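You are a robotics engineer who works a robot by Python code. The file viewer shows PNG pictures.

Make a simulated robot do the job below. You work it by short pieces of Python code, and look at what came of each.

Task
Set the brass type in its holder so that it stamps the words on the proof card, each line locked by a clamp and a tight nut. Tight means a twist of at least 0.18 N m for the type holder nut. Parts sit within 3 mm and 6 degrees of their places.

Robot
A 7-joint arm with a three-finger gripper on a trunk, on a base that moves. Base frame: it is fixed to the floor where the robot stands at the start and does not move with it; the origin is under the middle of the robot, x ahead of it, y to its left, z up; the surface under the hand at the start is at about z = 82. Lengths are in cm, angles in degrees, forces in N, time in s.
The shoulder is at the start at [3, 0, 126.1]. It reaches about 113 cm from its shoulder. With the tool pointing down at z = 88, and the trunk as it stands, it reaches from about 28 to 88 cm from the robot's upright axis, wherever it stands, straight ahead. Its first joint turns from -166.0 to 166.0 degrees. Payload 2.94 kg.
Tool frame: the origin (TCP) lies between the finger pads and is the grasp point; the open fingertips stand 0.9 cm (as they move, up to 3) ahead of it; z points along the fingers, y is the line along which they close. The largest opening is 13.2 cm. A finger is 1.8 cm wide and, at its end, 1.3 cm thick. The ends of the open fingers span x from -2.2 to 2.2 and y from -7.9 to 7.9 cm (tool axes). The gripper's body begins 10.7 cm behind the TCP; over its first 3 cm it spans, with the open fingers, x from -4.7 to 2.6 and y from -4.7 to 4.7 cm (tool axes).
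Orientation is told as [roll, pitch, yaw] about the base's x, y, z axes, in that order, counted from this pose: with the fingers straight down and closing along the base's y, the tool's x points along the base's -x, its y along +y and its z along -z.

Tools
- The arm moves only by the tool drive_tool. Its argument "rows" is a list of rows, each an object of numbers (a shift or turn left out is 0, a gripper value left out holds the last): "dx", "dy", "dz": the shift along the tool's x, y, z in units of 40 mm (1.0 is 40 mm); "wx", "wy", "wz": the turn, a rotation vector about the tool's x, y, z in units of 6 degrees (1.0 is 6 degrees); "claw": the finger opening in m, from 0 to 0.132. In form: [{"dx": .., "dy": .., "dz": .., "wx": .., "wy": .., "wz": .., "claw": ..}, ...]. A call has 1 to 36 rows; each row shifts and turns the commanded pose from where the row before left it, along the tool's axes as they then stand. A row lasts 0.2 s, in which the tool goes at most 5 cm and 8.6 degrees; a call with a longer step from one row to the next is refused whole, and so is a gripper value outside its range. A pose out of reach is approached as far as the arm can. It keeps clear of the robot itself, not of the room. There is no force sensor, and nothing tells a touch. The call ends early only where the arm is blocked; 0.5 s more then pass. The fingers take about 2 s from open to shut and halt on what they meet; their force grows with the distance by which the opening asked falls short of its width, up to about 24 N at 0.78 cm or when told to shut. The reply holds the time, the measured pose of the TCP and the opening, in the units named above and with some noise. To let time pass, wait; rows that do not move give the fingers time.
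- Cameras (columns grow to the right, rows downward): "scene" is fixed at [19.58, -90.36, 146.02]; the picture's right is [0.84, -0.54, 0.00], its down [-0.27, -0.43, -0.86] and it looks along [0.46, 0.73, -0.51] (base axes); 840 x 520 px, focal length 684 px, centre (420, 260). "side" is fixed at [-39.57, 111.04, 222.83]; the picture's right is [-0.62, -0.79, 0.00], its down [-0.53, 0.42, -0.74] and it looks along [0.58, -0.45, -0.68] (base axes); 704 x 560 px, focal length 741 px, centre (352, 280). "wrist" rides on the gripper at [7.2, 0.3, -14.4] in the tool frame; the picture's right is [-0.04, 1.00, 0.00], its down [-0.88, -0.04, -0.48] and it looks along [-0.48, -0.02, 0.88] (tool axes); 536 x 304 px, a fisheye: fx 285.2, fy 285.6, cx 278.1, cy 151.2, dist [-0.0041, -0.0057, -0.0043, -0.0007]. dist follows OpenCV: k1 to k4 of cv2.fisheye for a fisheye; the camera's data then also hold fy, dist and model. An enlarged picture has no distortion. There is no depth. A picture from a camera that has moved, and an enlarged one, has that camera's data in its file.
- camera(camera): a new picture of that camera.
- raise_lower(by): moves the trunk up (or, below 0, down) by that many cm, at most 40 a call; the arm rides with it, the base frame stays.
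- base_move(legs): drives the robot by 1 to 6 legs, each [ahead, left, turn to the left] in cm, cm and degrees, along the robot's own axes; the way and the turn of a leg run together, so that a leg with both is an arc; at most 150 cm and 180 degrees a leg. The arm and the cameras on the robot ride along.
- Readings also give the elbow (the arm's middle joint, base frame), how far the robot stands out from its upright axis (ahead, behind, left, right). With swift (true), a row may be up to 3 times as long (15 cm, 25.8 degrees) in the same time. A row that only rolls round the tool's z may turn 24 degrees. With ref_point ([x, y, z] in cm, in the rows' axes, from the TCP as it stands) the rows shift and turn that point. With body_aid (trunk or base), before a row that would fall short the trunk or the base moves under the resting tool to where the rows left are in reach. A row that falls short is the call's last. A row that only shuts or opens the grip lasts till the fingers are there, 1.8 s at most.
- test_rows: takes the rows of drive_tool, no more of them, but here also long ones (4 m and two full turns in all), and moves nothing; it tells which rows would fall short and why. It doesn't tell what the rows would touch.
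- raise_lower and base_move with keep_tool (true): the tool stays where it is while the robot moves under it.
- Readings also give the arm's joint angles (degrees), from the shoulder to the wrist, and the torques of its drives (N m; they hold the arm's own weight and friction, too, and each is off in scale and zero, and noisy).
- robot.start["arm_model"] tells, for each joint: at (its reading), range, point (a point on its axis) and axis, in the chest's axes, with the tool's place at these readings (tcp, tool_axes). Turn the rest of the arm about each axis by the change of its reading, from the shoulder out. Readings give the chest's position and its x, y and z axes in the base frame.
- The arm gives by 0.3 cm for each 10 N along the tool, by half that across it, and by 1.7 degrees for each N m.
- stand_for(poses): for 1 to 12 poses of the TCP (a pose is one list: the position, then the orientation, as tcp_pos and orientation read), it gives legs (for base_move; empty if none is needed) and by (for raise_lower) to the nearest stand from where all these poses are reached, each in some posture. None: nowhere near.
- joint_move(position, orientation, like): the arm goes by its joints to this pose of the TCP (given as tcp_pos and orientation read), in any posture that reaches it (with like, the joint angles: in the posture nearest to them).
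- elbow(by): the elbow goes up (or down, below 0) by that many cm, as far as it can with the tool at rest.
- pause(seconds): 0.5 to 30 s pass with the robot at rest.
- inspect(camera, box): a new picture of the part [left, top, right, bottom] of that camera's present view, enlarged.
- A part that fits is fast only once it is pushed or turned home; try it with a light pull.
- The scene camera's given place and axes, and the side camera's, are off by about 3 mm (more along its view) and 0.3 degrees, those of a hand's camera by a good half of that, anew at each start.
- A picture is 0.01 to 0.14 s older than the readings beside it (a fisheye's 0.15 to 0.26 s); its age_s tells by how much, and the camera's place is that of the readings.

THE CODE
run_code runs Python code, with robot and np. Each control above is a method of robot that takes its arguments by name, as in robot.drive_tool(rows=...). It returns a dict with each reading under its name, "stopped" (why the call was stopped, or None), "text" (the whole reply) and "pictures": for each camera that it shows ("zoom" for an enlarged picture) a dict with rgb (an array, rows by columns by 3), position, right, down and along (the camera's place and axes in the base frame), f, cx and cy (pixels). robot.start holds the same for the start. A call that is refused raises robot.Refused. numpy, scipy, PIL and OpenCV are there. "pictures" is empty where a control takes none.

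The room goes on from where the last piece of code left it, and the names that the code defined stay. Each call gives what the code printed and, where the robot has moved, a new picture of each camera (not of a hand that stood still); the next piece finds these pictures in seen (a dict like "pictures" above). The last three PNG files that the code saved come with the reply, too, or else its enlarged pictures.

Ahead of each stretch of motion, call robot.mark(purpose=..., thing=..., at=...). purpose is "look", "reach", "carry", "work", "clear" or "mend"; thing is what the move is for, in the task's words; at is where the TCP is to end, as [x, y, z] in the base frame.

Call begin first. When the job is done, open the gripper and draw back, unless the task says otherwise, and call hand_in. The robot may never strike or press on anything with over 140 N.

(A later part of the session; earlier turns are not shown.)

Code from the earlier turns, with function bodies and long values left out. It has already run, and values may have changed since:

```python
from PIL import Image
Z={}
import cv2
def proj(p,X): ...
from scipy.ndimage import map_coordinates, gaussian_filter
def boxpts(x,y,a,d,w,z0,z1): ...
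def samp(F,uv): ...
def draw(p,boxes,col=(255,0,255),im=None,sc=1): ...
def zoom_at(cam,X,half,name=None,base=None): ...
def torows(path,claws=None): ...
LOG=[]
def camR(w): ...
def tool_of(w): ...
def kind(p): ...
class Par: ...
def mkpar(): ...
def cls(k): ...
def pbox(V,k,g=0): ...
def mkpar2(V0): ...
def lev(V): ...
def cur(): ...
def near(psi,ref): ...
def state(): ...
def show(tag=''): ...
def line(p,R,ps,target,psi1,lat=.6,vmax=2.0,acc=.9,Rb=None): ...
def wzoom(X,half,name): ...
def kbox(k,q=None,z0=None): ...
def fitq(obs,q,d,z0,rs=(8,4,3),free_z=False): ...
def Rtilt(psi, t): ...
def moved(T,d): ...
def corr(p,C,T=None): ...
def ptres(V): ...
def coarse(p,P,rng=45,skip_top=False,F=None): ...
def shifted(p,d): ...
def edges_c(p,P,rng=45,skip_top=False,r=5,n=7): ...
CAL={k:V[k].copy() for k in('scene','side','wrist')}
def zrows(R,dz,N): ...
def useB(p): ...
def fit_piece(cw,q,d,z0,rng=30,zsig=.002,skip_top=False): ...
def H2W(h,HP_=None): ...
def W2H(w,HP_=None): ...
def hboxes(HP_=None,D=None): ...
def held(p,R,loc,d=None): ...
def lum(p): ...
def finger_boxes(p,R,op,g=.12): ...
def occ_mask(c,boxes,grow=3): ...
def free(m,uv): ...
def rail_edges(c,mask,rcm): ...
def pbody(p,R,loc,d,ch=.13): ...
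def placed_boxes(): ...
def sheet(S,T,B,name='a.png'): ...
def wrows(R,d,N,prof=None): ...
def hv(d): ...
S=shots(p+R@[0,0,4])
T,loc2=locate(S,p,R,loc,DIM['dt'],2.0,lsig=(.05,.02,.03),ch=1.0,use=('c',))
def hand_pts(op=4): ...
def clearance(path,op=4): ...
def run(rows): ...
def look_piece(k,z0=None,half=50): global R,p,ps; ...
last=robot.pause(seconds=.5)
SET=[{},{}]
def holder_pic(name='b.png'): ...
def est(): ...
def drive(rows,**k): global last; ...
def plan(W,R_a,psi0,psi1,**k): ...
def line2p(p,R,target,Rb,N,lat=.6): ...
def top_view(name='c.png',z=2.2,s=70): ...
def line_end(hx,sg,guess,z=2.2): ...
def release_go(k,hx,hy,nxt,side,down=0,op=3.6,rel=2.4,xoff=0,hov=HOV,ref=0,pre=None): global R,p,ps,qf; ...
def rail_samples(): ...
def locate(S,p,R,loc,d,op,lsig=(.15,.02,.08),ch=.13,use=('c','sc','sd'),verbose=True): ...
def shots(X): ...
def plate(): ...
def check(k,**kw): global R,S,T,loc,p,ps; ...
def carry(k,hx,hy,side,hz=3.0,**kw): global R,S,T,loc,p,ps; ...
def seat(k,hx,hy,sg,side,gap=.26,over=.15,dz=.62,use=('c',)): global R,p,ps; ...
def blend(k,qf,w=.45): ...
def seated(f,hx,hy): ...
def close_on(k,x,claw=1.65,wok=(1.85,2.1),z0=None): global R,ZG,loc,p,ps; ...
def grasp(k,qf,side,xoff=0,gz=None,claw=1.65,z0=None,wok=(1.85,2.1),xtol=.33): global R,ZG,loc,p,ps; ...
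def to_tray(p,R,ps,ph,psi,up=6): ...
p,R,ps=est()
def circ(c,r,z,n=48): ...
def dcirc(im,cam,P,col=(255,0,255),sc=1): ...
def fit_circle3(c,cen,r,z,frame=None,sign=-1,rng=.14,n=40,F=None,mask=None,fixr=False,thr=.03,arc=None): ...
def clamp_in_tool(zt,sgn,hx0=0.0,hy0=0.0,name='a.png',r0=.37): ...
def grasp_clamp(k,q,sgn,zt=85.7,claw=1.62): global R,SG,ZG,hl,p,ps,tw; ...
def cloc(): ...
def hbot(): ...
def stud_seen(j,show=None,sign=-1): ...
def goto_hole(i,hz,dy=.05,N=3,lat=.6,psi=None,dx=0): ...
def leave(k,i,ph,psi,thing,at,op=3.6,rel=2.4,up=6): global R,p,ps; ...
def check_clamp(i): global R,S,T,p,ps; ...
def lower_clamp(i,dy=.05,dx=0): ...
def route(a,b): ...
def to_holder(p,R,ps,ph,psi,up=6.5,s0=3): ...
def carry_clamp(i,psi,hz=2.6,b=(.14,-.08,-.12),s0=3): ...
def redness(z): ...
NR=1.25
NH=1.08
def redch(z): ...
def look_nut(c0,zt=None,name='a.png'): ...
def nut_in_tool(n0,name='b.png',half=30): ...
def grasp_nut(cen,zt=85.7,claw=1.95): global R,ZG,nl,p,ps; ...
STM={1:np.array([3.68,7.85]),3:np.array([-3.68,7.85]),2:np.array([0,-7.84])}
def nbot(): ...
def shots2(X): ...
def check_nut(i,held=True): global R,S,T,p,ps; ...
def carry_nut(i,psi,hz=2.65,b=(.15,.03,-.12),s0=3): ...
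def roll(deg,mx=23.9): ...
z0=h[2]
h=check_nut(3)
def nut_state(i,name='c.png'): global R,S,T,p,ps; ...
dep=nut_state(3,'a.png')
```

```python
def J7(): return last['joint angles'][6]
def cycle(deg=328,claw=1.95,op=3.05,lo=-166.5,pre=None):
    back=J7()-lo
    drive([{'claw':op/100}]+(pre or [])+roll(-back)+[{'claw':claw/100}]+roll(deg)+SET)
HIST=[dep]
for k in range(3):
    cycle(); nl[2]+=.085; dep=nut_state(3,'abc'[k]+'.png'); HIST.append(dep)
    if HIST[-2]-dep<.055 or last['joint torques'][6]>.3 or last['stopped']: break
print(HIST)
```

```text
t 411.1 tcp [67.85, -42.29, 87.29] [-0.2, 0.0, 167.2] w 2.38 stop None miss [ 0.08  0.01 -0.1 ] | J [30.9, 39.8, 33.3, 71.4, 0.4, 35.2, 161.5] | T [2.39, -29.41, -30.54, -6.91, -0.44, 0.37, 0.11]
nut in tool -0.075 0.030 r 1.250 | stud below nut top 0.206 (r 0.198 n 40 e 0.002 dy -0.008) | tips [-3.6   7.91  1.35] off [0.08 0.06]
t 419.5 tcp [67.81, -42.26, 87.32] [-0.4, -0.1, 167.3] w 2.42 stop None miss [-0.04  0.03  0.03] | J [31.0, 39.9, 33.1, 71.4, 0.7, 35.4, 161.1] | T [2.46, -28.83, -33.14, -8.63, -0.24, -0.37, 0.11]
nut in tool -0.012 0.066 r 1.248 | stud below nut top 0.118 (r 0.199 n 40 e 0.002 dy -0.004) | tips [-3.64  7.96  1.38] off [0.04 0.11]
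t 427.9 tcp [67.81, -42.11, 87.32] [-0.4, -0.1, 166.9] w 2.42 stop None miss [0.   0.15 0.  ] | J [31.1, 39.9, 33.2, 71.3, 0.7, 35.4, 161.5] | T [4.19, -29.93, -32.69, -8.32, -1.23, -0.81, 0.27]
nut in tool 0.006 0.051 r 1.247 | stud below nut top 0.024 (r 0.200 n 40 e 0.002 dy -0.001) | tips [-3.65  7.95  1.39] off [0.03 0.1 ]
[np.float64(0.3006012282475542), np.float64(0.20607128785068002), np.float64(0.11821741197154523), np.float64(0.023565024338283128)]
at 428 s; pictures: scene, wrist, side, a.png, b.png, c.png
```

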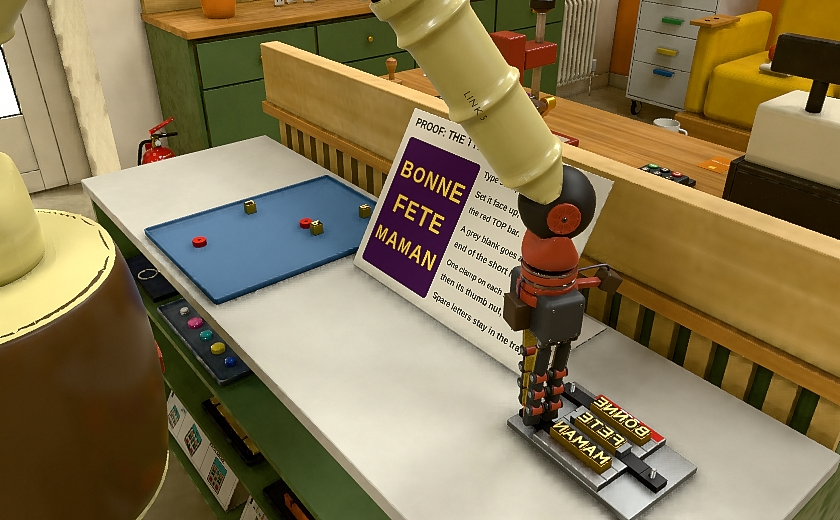

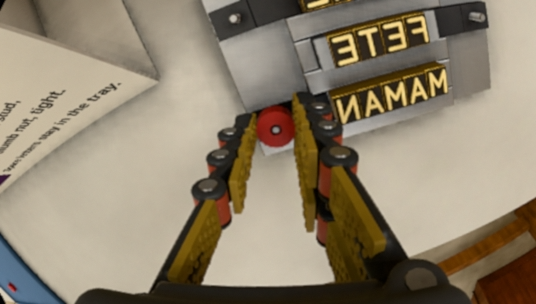

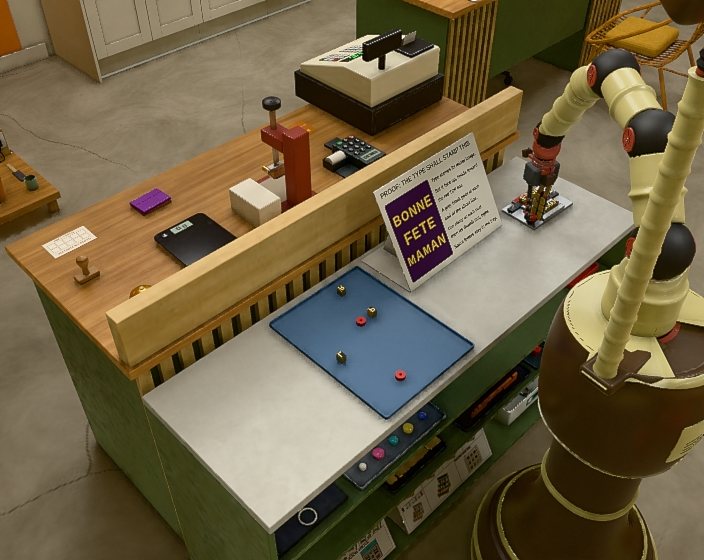

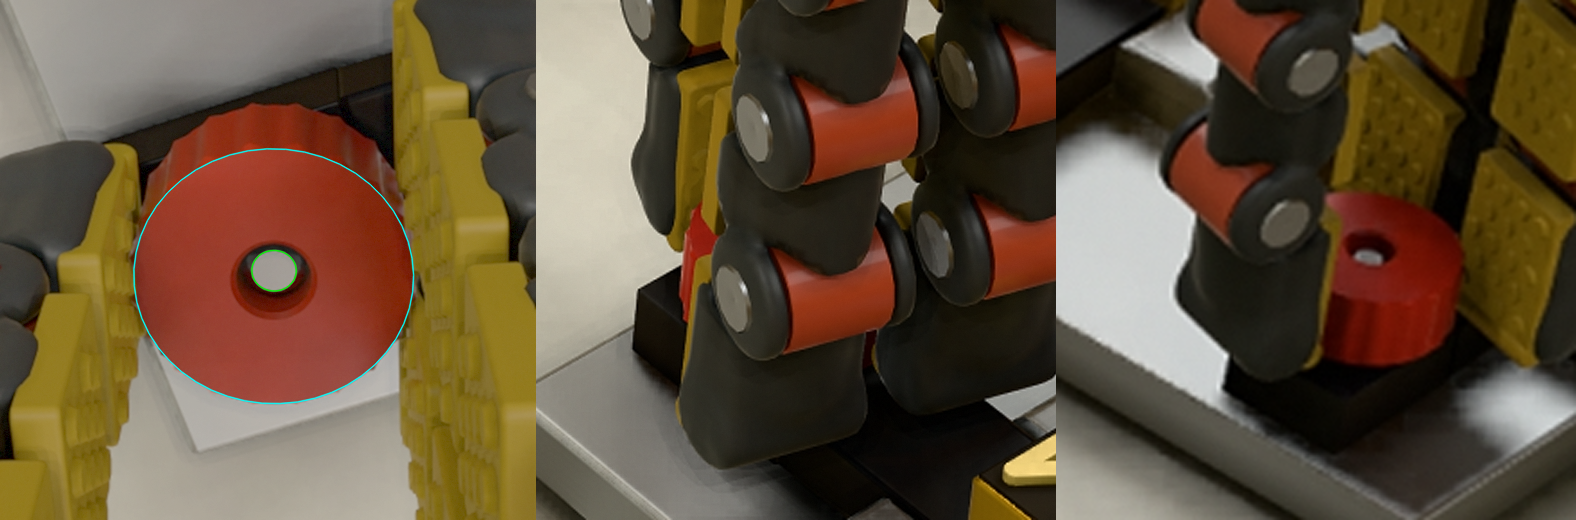

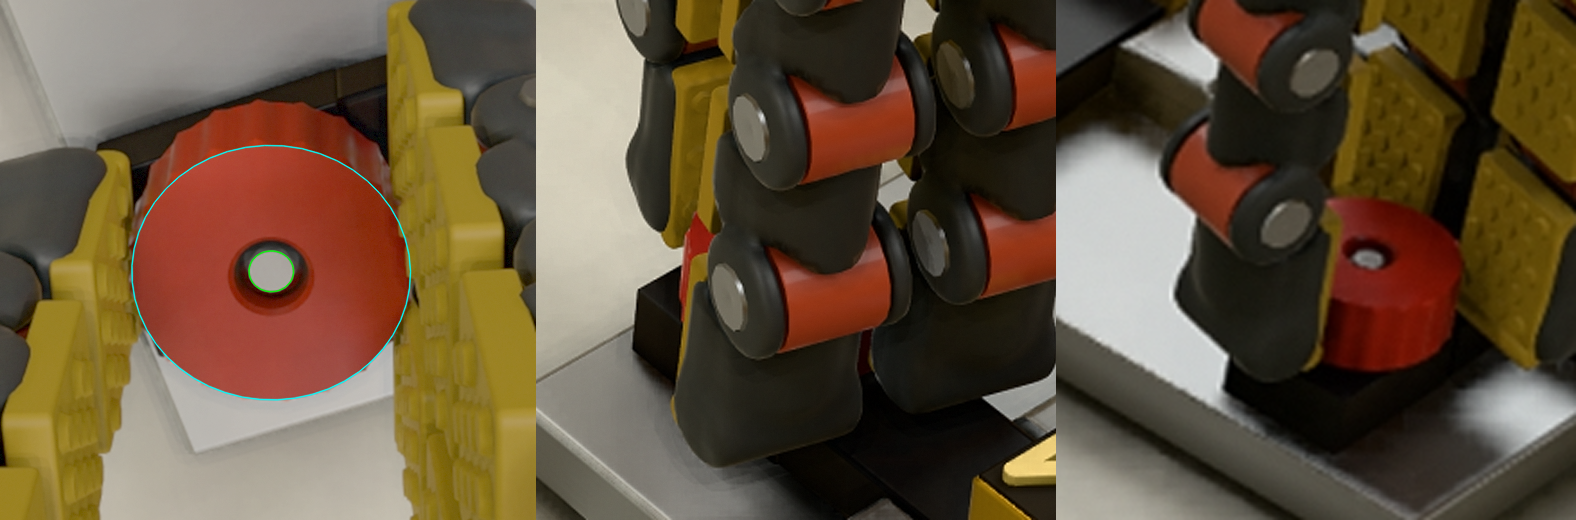

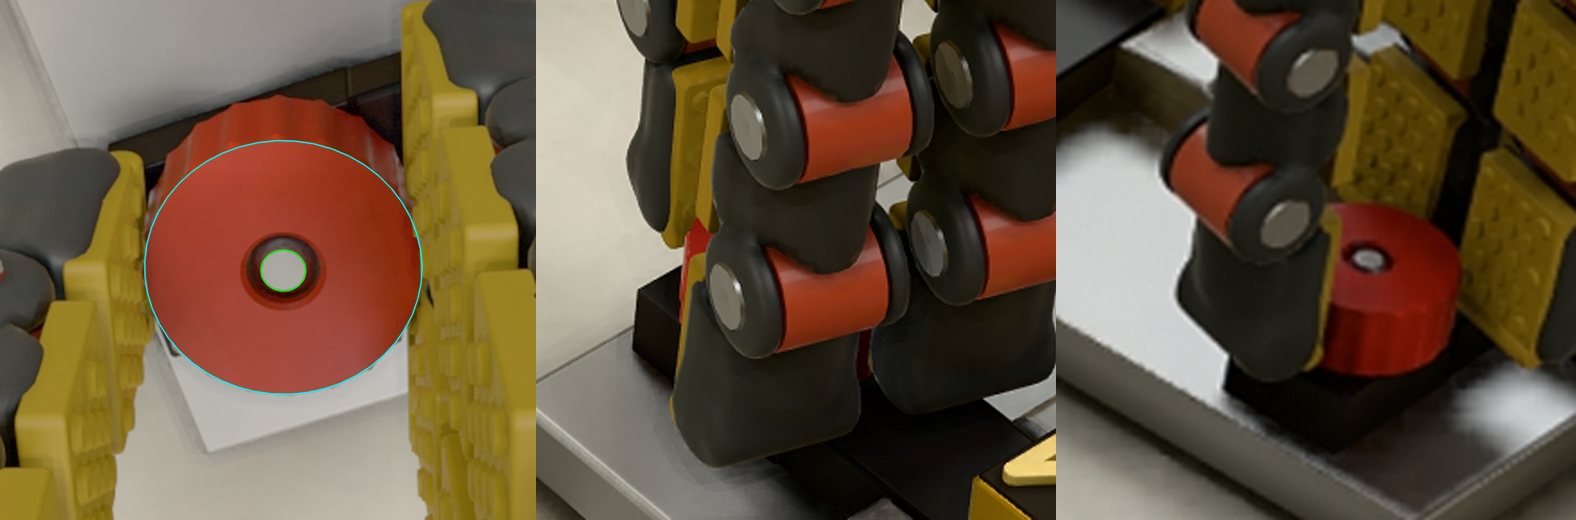

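```python
tq=np.array([r['joint torques'][6] for r in LOG]); j7=np.array([r['joint angles'][6] for r in LOG])
print(len(tq),tq.mean().round(3),tq.std().round(3)); 
d=np.diff(j7); print('after +',tq[1:][d>5].mean().round(3),tq[1:][d>5].std().round(3),'after -',tq[1:][d<-5].mean().round(3),tq[1:][d<-5].std().round(3),'still',tq[1:][abs(d)<1].mean().round(3),tq[1:][abs(d)<1].std().round(3))
print(tq[-14:])
# gap under the nut, from the wrist picture
z=wzoom(p+R@nl,22,'t'); im=np.clip(255*(np.array(z['rgb'])/255.)**.5,0,255).astype('uint8'); Image.fromarray(cv2.resize(im,None,fx=1.8,fy=1.8,interpolation=cv2.INTER_CUBIC)).save('a.png')
b=zoom_at('side',H2W([*STM[3],1.6]),46); c=corr(b,CAL); im=np.clip(255*(np.array(b['rgb'])/255.)**.55,0,255).astype('uint8')
im=cv2.resize(im,None,fx=4,fy=4,interpolation=cv2.INTER_CUBIC); dcirc(im,c,H2W(circ(STM[3],1.27,1.0)),(0,255,0),4); dcirc(im,c,H2W(circ(STM[3],1.25,2.08)),(0,255,255),4)
draw(c,[H2W(boxpts(-3.68,7.85-1.15,0,1.97,5.27,0,1.0))],im=im,sc=4)
Image.fromarray(im[1120-330:1120+330,1408-400:1408+400]).save('b.png')
```

```text
139 0.099 0.058
after + 0.094 0.057 after - 0.086 0.048 still 0.099 0.06
[ 0.25  0.12  0.19 -0.04  0.14  0.04  0.02  0.01  0.11  0.19  0.16  0.11  0.11  0.27]
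at 428 s; pictures: a.png, b.png
```

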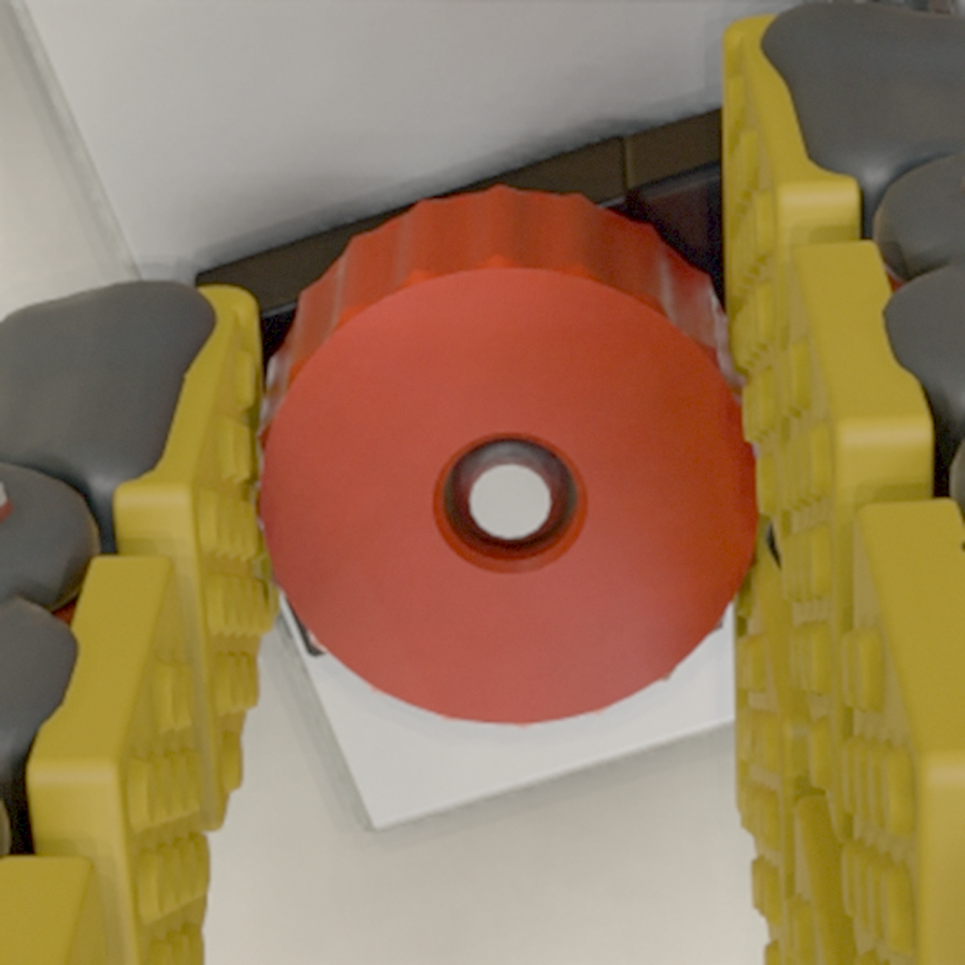

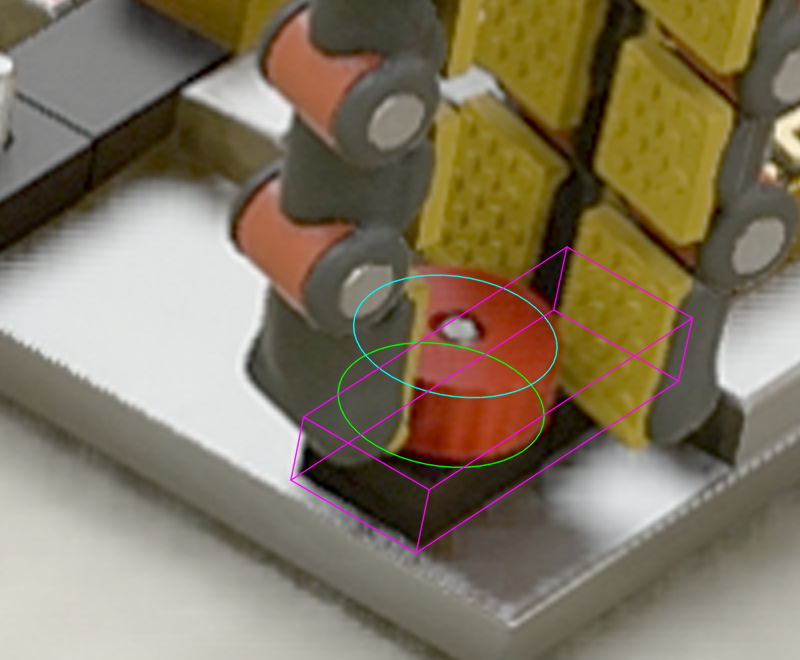

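```python
def twist(n=2):
    v=[last['joint torques'][6]]
    for _ in range(n):
        r=robot.pause(seconds=.5); v.append(r['joint torques'][6])
    print('J7',v,'twist %.2f'%(np.mean(v)-.1),r['joint torques'],r['orientation']); return np.mean(v)-.1
twist(2)
```

```text
J7 [0.27, -0.03, 0.17] twist 0.04 [5.06, -30.08, -32.91, -8.31, -1.17, -0.72, 0.17] [-0.4, 0.0, 166.9]
at 429 s; pictures: scene, wrist, side
```

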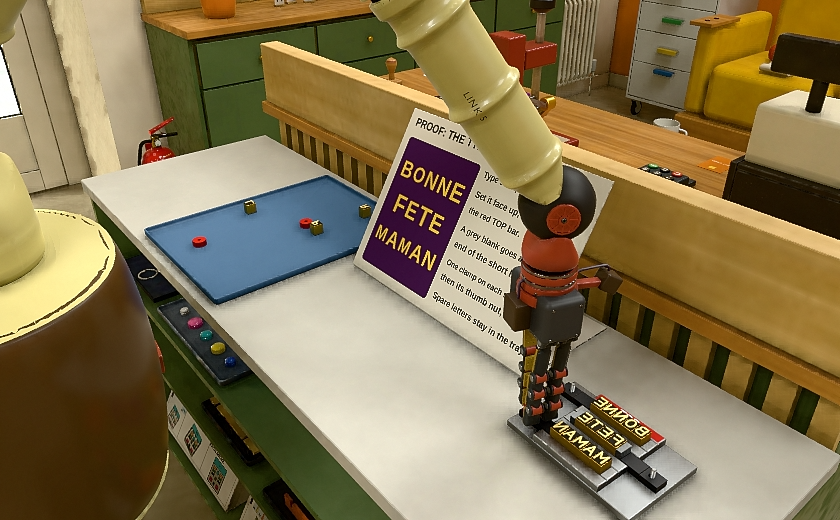

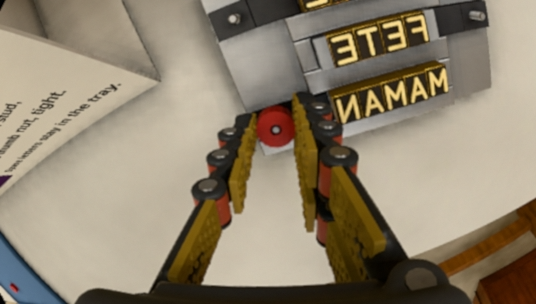

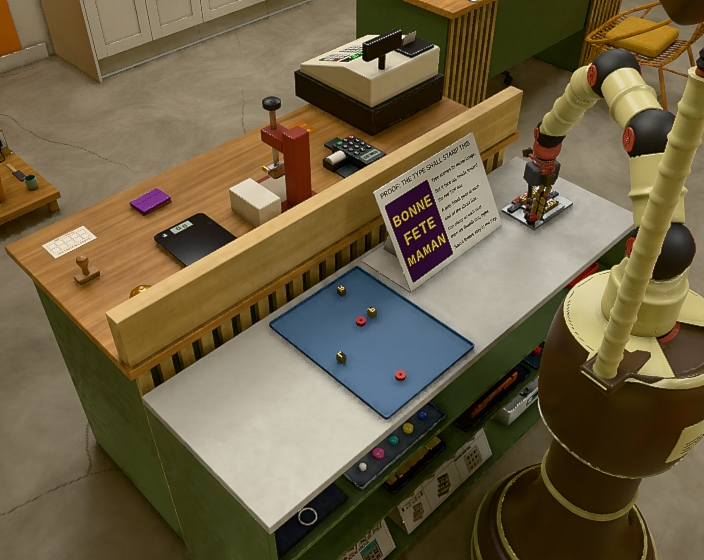

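```python
cycle(deg=100,pre=wrows(R,[.05,.09,-.1],1)); dep=nut_state(3,'a.png')
for k in range(3):
    if last['joint torques'][6]>.27 and twist(1)>.14: break
    drive(roll(76)+[{}]); 
dep=nut_state(3,'b.png')
```

```text
t 435.4 tcp [67.86, -42.11, 87.28] [0.1, 0.2, 34.9] w 2.38 stop None miss [ 0.   -0.09  0.06] | J [30.7, 39.9, 33.2, 71.3, -0.1, 35.4, -65.4] | T [-1.94, -27.28, -29.28, -5.97, 0.9, 0.29, 0.25]
nut in tool 0.075 -0.017 r 1.249 | stud below nut top -0.003 (r 0.200 n 40 e 0.002 dy -0.003) | tips [-3.54  7.96  1.44] off [0.14 0.11]
t 436.8 tcp [67.62, -42.14, 87.28] [-0.2, 0.4, -41.0] w 2.38 stop None miss [-0.24 -0.03  0.  ] | J [30.8, 40.1, 33.1, 71.2, -0.2, 35.7, 10.4] | T [-3.07, -28.53, -30.81, -7.8, 1.64, -1.12, 0.13]
t 438.1 tcp [67.64, -42.13, 87.26] [-0.1, 0.2, -117.4] w 2.41 stop None miss [ 0.02  0.01 -0.02] | J [30.8, 39.9, 33.2, 71.4, 0.1, 35.3, 86.4] | T [-2.0, -27.89, -30.71, -7.16, 0.81, -0.75, 0.16]
t 439.5 tcp [67.77, -42.26, 87.41] [0.0, -0.1, 167.2] w 2.48 stop None miss [ 0.13 -0.13  0.15] | J [30.9, 40.0, 33.1, 71.3, 0.1, 35.4, 161.7] | T [0.31, -27.29, -28.56, -5.13, 0.76, 0.65, 0.21]
nut in tool -0.105 -0.005 r 1.243 | stud below nut top -0.013 (r 0.199 n 40 e 0.002 dy 0.000) | tips [-3.33  7.99  1.37] off [0.35 0.14]
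at 439 s; pictures: scene, wrist, side, a.png, b.png
```

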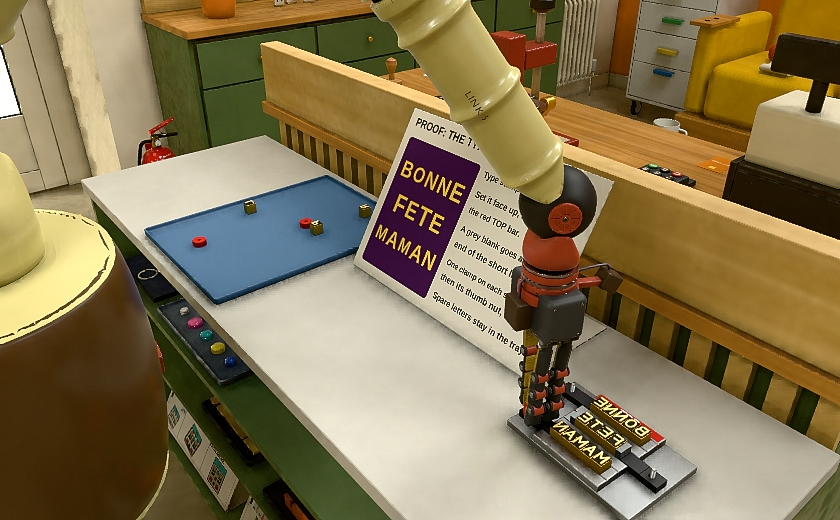

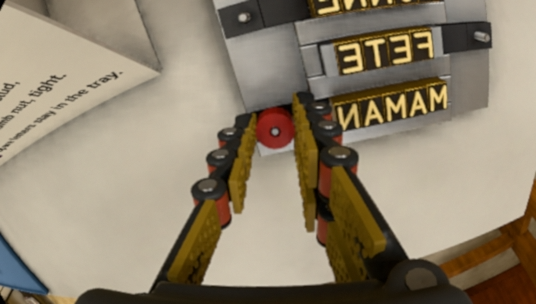

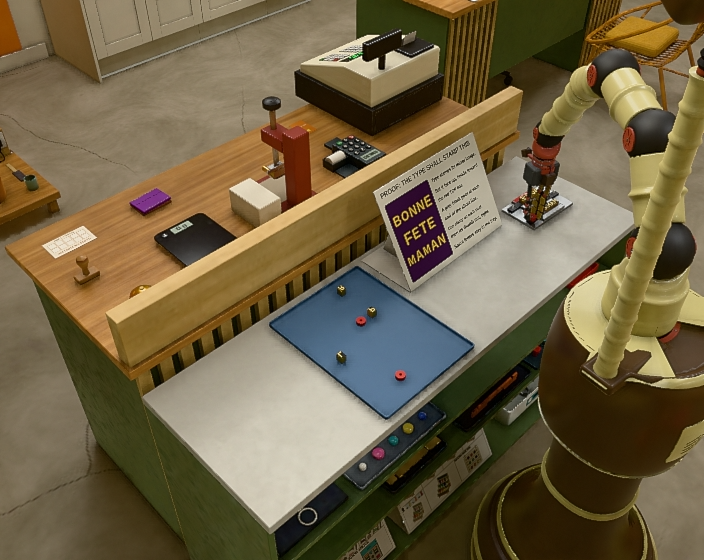

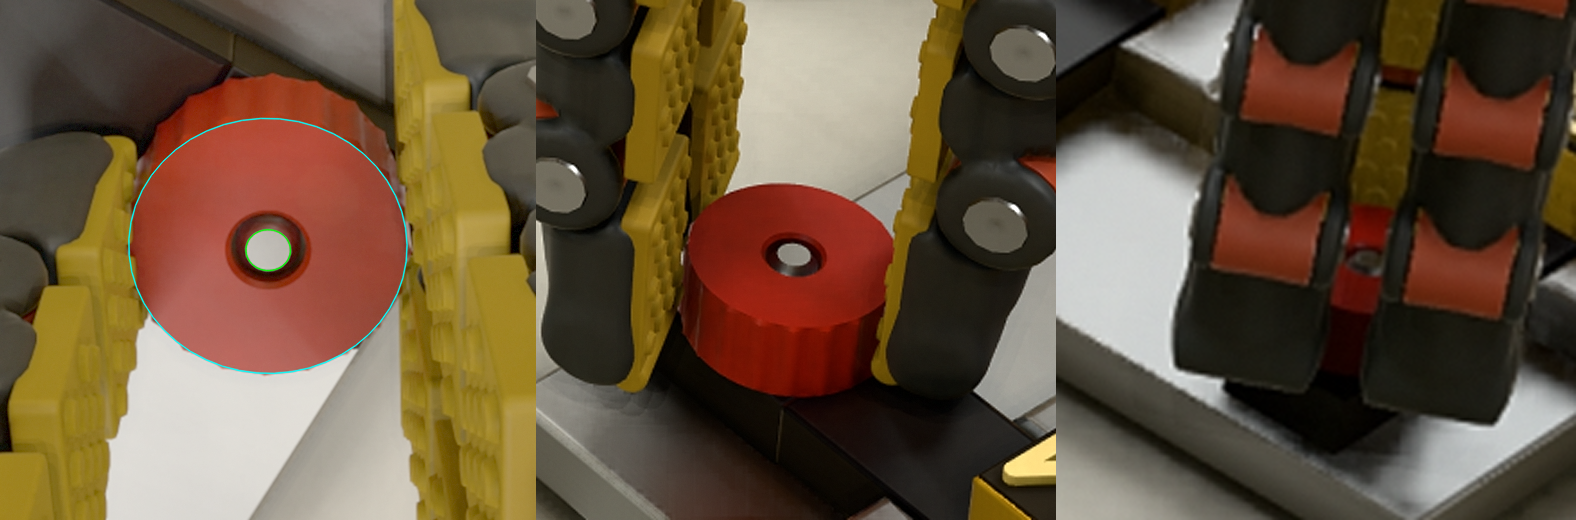

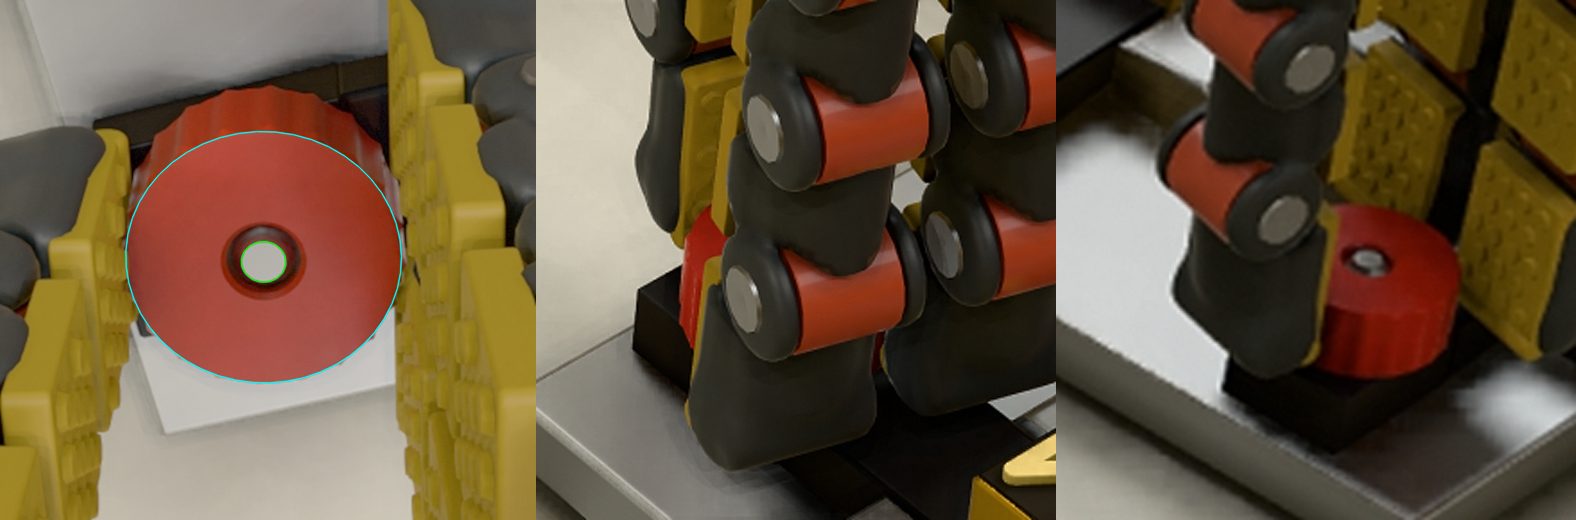

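```python
def rib_phase():
    """world angle of the knurl (mod 18 deg), from a fresh wrist picture"""
    pp,RR,ps_=est(); z=wzoom(pp+RR@nl,22,'t'); c=corr(z,CAL,(np.zeros(3),np.diag([1.,-1,-1]))); F=redch(z); zt=-nl[2]
    b=fit_circle3(c,[nl[0],-nl[1]],NR,zt,sign=-1,rng=.3,F=F,fixr=True,arc=(120,240)); cen,r,n,e=fit_circle3(c,b[0],NR,zt,sign=-1,rng=.07,F=F,n=72)
    a=np.radians(np.linspace(-36,36,289)); out=[]
    for zz in(NH*r/NR-.05,):
        rr=np.arange(1.15,1.42,.004); E=[]
        for t in a:
            X=np.c_[cen[0]+rr*np.cos(t),cen[1]+rr*np.sin(t),np.full(len(rr),zt-zz)]; v=samp(F,proj(c,X)); g=v[:-6]-v[6:]; j=g.argmax(); lo,hi=max(j-5,0),j+6; w=np.maximum(g[lo:hi],0)**2; E.append((rr[3:-3][lo:hi]*w).sum()/w.sum())
        E=np.array(E); A=np.c_[np.cos(20*a),np.sin(20*a),np.ones_like(a),a,a*a]; k=np.linalg.lstsq(A,E,rcond=None)[0]; ph_=np.degrees(np.arctan2(k[1],k[0]))/20
    print('knurl in tool %.1f (amp %.3f)  yaw %.1f  world mod 18: %.1f'%(ph_,np.hypot(k[0],k[1]),ps_,(ph_+ps_)%18)); return (ph_+ps_)%18
drive([{'claw':.0305}]+wrows(R,[-.04,-.04,-.05],1)+roll(-90)+[{'claw':0.0}]); a0=rib_phase(); dep=nut_state(3,'a.png')
drive(roll(30)); a1=rib_phase()
```

```text
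t 442.6 tcp [67.78, -42.32, 87.25] [-0.1, 0.1, -102.9] w 2.41 stop None miss [ 0.05 -0.02 -0.11] | J [31.0, 40.0, 33.2, 71.3, 0.3, 35.4, 71.7] | T [0.75, -27.86, -30.38, -7.21, 0.2, -0.26, 0.21]
knurl in tool -0.2 (amp 0.013)  yaw -102.8  world mod 18: 4.9
nut in tool 0.031 0.013 r 1.251 | stud below nut top 0.002 (r 0.200 n 40 e 0.001 dy 0.001) | tips [-3.67  7.75  1.28] off [ 0.01 -0.1 ]
t 443.6 tcp [67.76, -42.17, 87.22] [-0.1, 0.1, -132.8] w 2.43 stop None miss [-0.02  0.15 -0.03] | J [30.9, 40.1, 33.1, 71.3, 0.3, 35.4, 101.6] | T [2.75, -28.18, -30.65, -7.58, 0.0, -0.71, 0.24]
knurl in tool -8.6 (amp 0.012)  yaw -132.7  world mod 18: 2.7
at 444 s; pictures: scene, wrist, side, a.png
```

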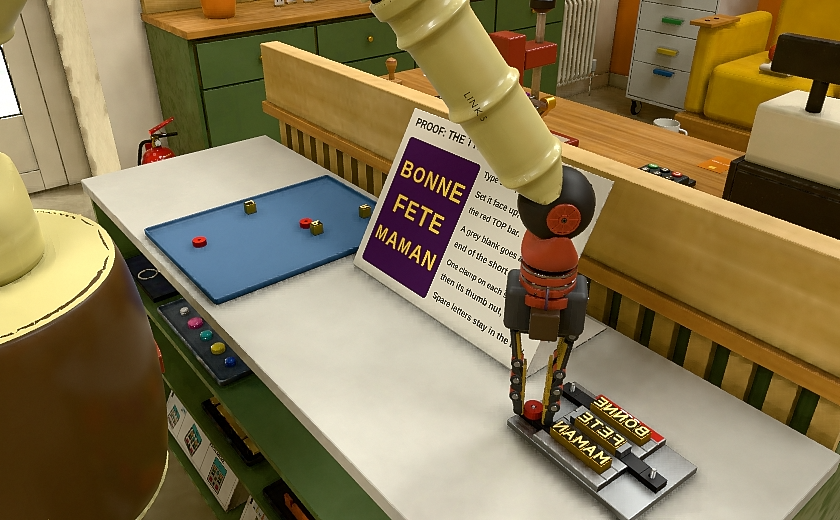

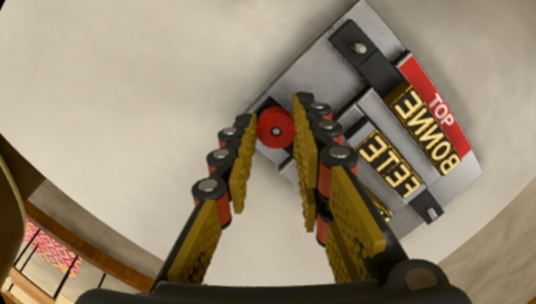

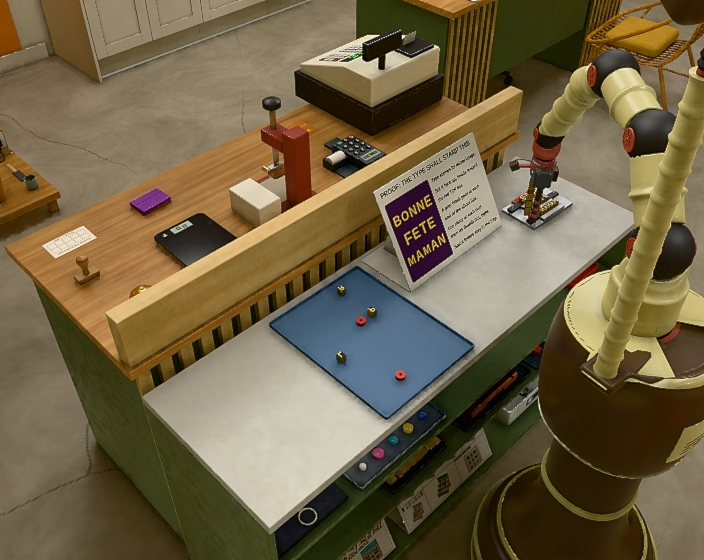

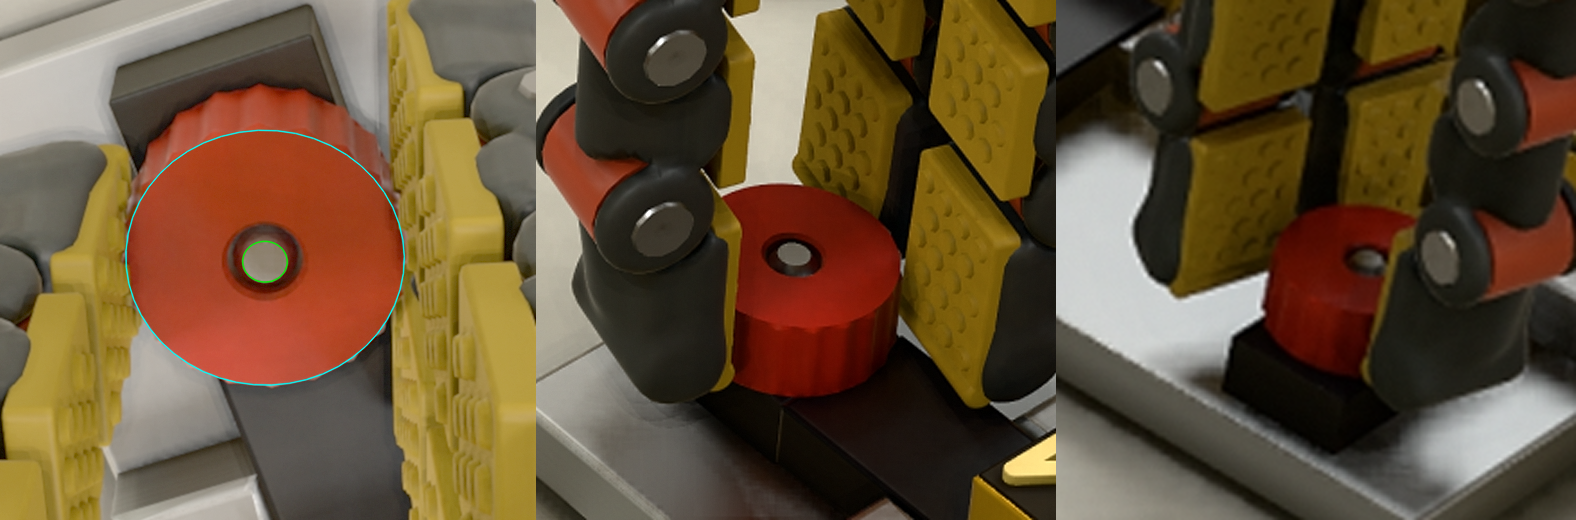

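```python
dep=nut_state(3,'a.png'); a1=rib_phase()
V=[]
for k in range(4):
    drive([{'wz':.6/6},{'wz':.6/6}]); V.append(last['joint torques'][6])
print(V,np.mean(V)-.1); a2=rib_phase(); holder_pic('b.png')
```

```text
nut in tool -0.080 0.060 r 1.252 | stud below nut top -0.009 (r 0.200 n 40 e 0.002 dy 0.001) | tips [-3.6   8.02  1.2 ] off [0.08 0.17]
knurl in tool -8.6 (amp 0.012)  yaw -132.7  world mod 18: 2.6
t 444.3 tcp [67.76, -42.17, 87.22] [-0.1, 0.2, -134.0] w 2.43 stop None miss [0. 0. 0.] | J [30.9, 40.0, 33.2, 71.4, 0.6, 35.2, 102.6] | T [3.41, -27.85, -31.18, -7.2, 0.03, -0.46, 0.11]
t 444.8 tcp [67.77, -42.18, 87.22] [-0.2, 0.4, -134.8] w 2.38 stop None miss [ 0.01 -0.01  0.  ] | J [31.0, 40.0, 33.2, 71.3, 0.7, 35.3, 103.3] | T [2.69, -27.61, -30.73, -8.09, 0.12, -0.61, 0.16]
t 445.6 tcp [67.79, -42.17, 87.22] [-0.3, 0.2, -136.4] w 2.38 stop None miss [0.02 0.01 0.  ] | J [30.9, 40.1, 33.1, 71.3, 0.5, 35.3, 105.1] | T [2.49, -27.94, -31.64, -8.16, -0.2, -0.83, 0.29]
t 446.1 tcp [67.81, -42.17, 87.22] [-0.3, 0.2, -137.2] w 2.38 stop None miss [0.02 0.   0.  ] | J [31.0, 40.1, 33.1, 71.2, 0.7, 35.5, 105.7] | T [3.06, -28.41, -31.65, -8.7, 0.04, -0.8, 0.16]
[0.11, 0.16, 0.29, 0.16] 0.08000000000000002
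knurl in tool -2.9 (amp 0.012)  yaw -137.2  world mod 18: 3.9
at 446 s; pictures: scene, wrist, side, a.png, b.png
```

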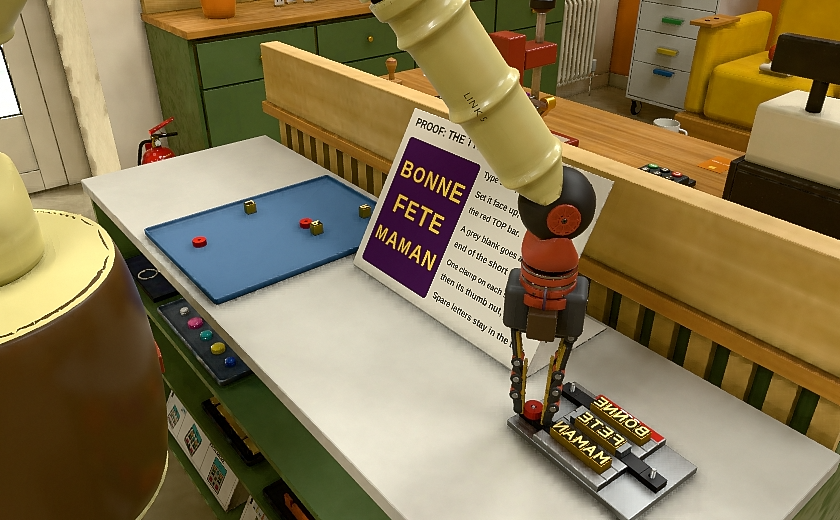

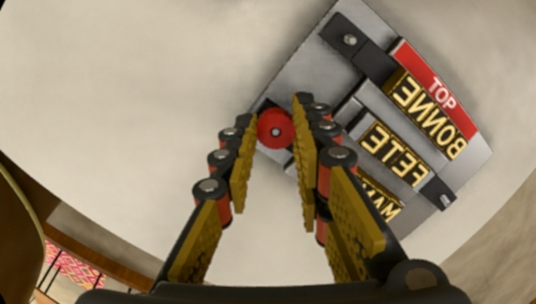

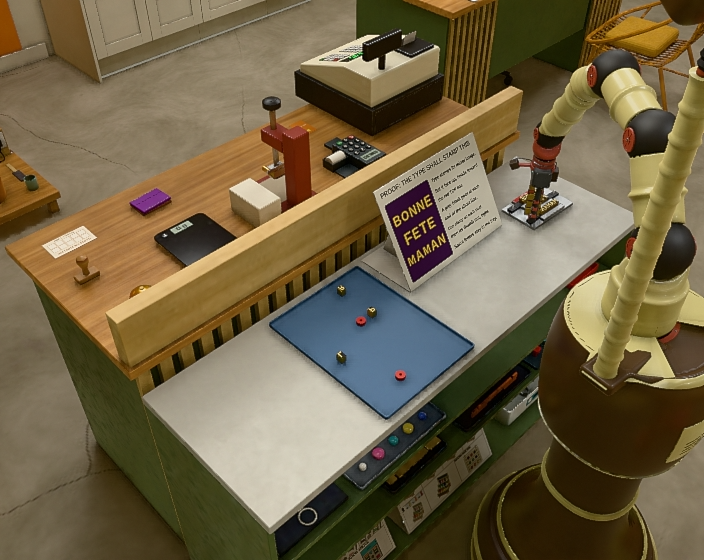

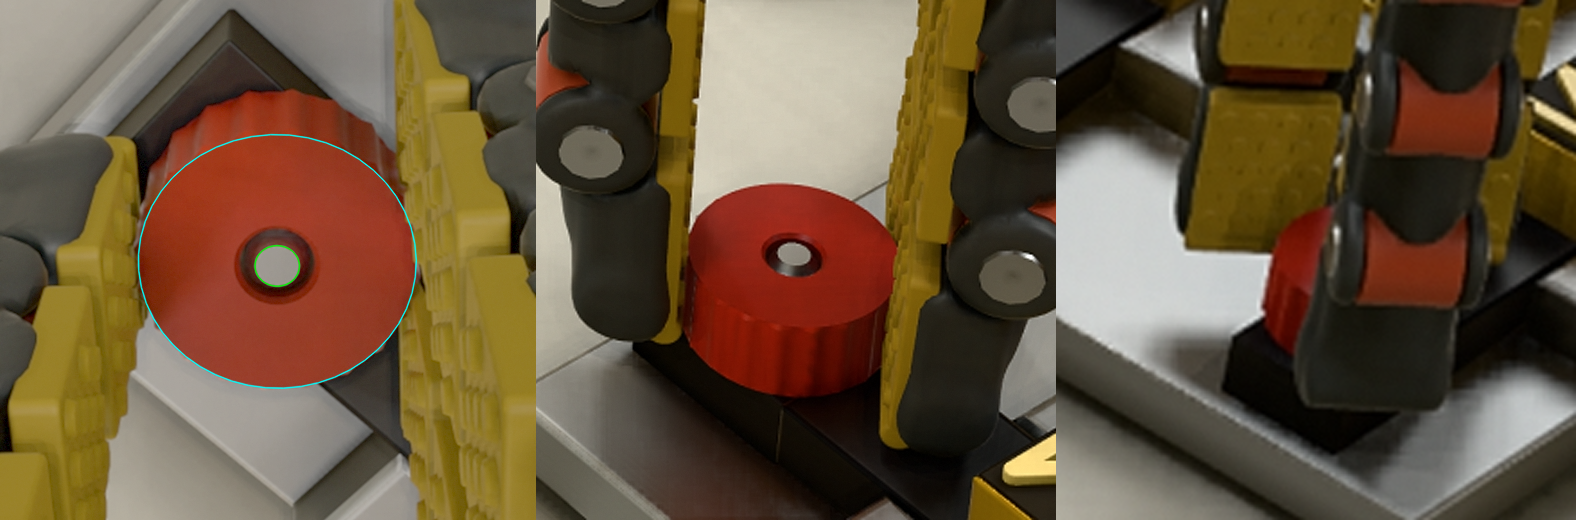

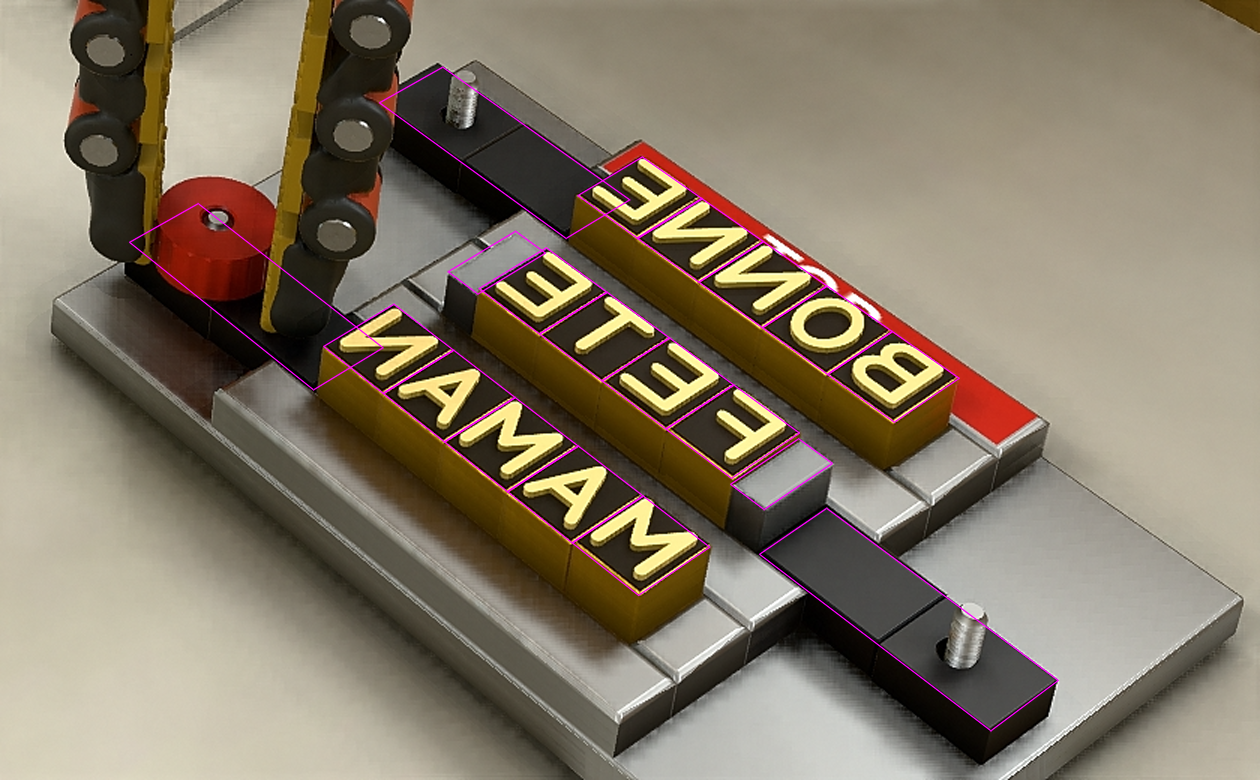

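```python
n0=nut_in_tool(nl,'a.png')
drive([{'dz':.15/4},{'dz':.15/4},{'dz':.1/4}]+SET); p,R,ps=est(); n1=nut_in_tool(nl,'b.png'); print(n1-n0)
```

```text
nut in tool [0.04 0.08] 1.249 18 0.007 near/far [ 0.27 -0.06] [-0.13 -0.03]
t 447.1 tcp [67.81, -42.17, 87.22] [-0.3, 0.3, -137.4] w 2.38 stop None miss [ 0.  -0.   0.4] | J [31.0, 40.3, 33.0, 71.0, 0.8, 35.5, 105.8] | T [4.62, -23.89, -26.35, -6.06, -0.44, -0.8, 0.09]
nut in tool [0.01 0.06] 1.246 18 0.005 near/far [ 0.26 -0.06] [-0.14 -0.03]
[-0.03 -0.02  0.  ]
at 447 s; pictures: scene, wrist, side, a.png, b.png
```

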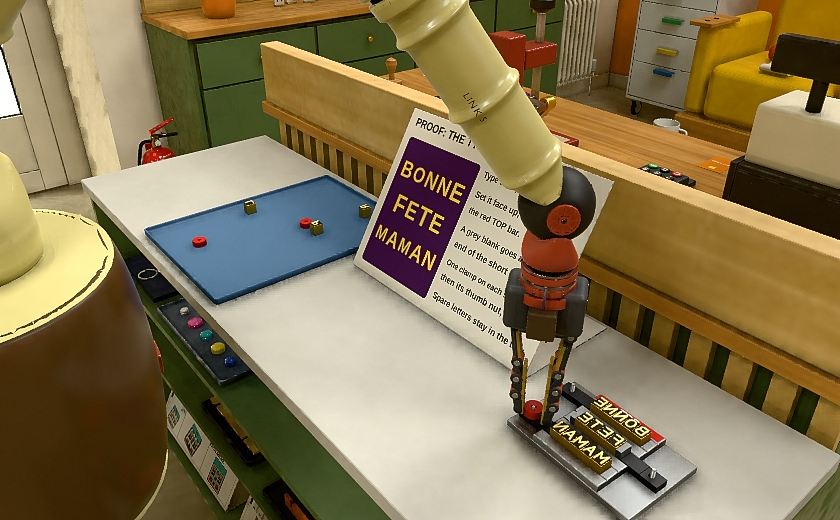

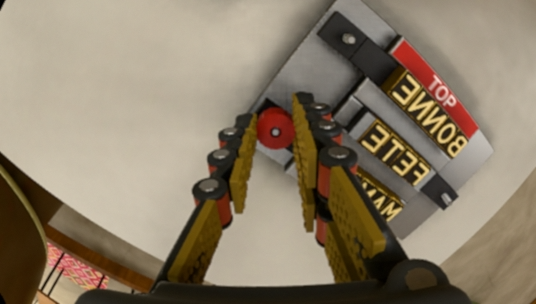

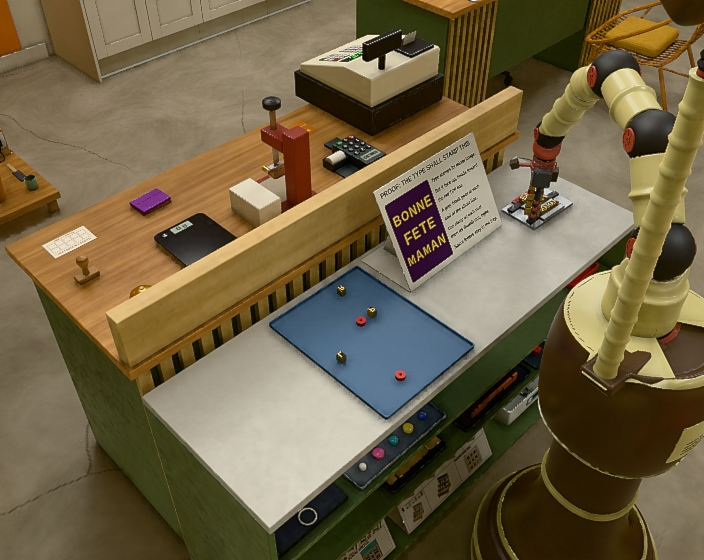

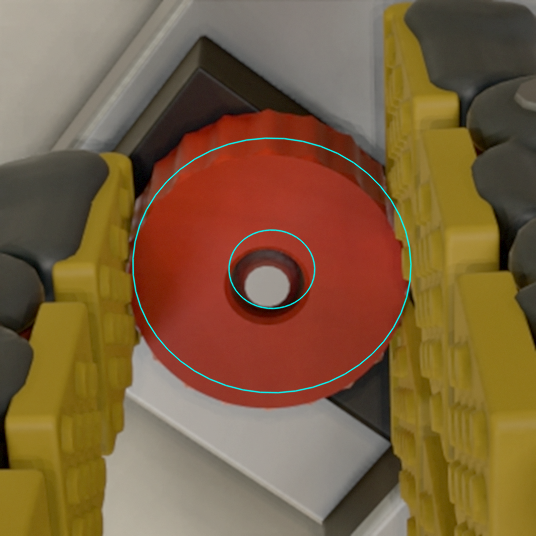

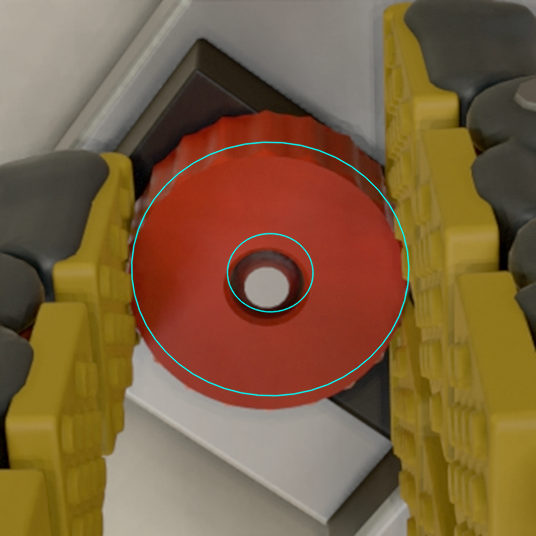

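```python
def nut_xy():
    pp,RR=Z['W']['tool']; z=wzoom(pp+RR@nl,22,'t'); c=corr(z,CAL,(np.zeros(3),np.diag([1.,-1,-1]))); F=redch(z); zt=-nl[2]
    b=fit_circle3(c,[nl[0],-nl[1]],NR,zt,sign=-1,rng=.3,F=F,fixr=True,arc=(120,240)); cen,r,n,e=fit_circle3(c,b[0],NR,zt,sign=-1,rng=.07,F=F,n=72)
    return np.array([cen[0],-cen[1],r])
n0=nut_xy()
drive([{'dz':.3/4},{'dz':.3/4}]); p,R,ps=est(); n1=nut_xy(); print(np.round(n0,3).tolist(),np.round(n1,3).tolist())
dep=nut_state(3,'a.png')
```

```text
t 447.7 tcp [67.81, -42.17, 87.22] [-0.2, 0.3, -137.5] w 2.38 stop None miss [ 0.  -0.   0.6] | J [31.0, 40.6, 32.9, 70.7, 0.8, 35.7, 105.9] | T [4.24, -20.16, -21.5, -5.78, -0.9, -2.14, 0.17]
[-0.131, 0.026, 1.252] [-0.131, 0.025, 1.252]
nut in tool -0.131 0.026 r 1.253 | stud below nut top -0.008 (r 0.201 n 40 e 0.002 dy 0.002) | tips [-3.6   7.83  1.25] off [ 0.08 -0.02]
at 448 s; pictures: scene, wrist, side, a.png
```

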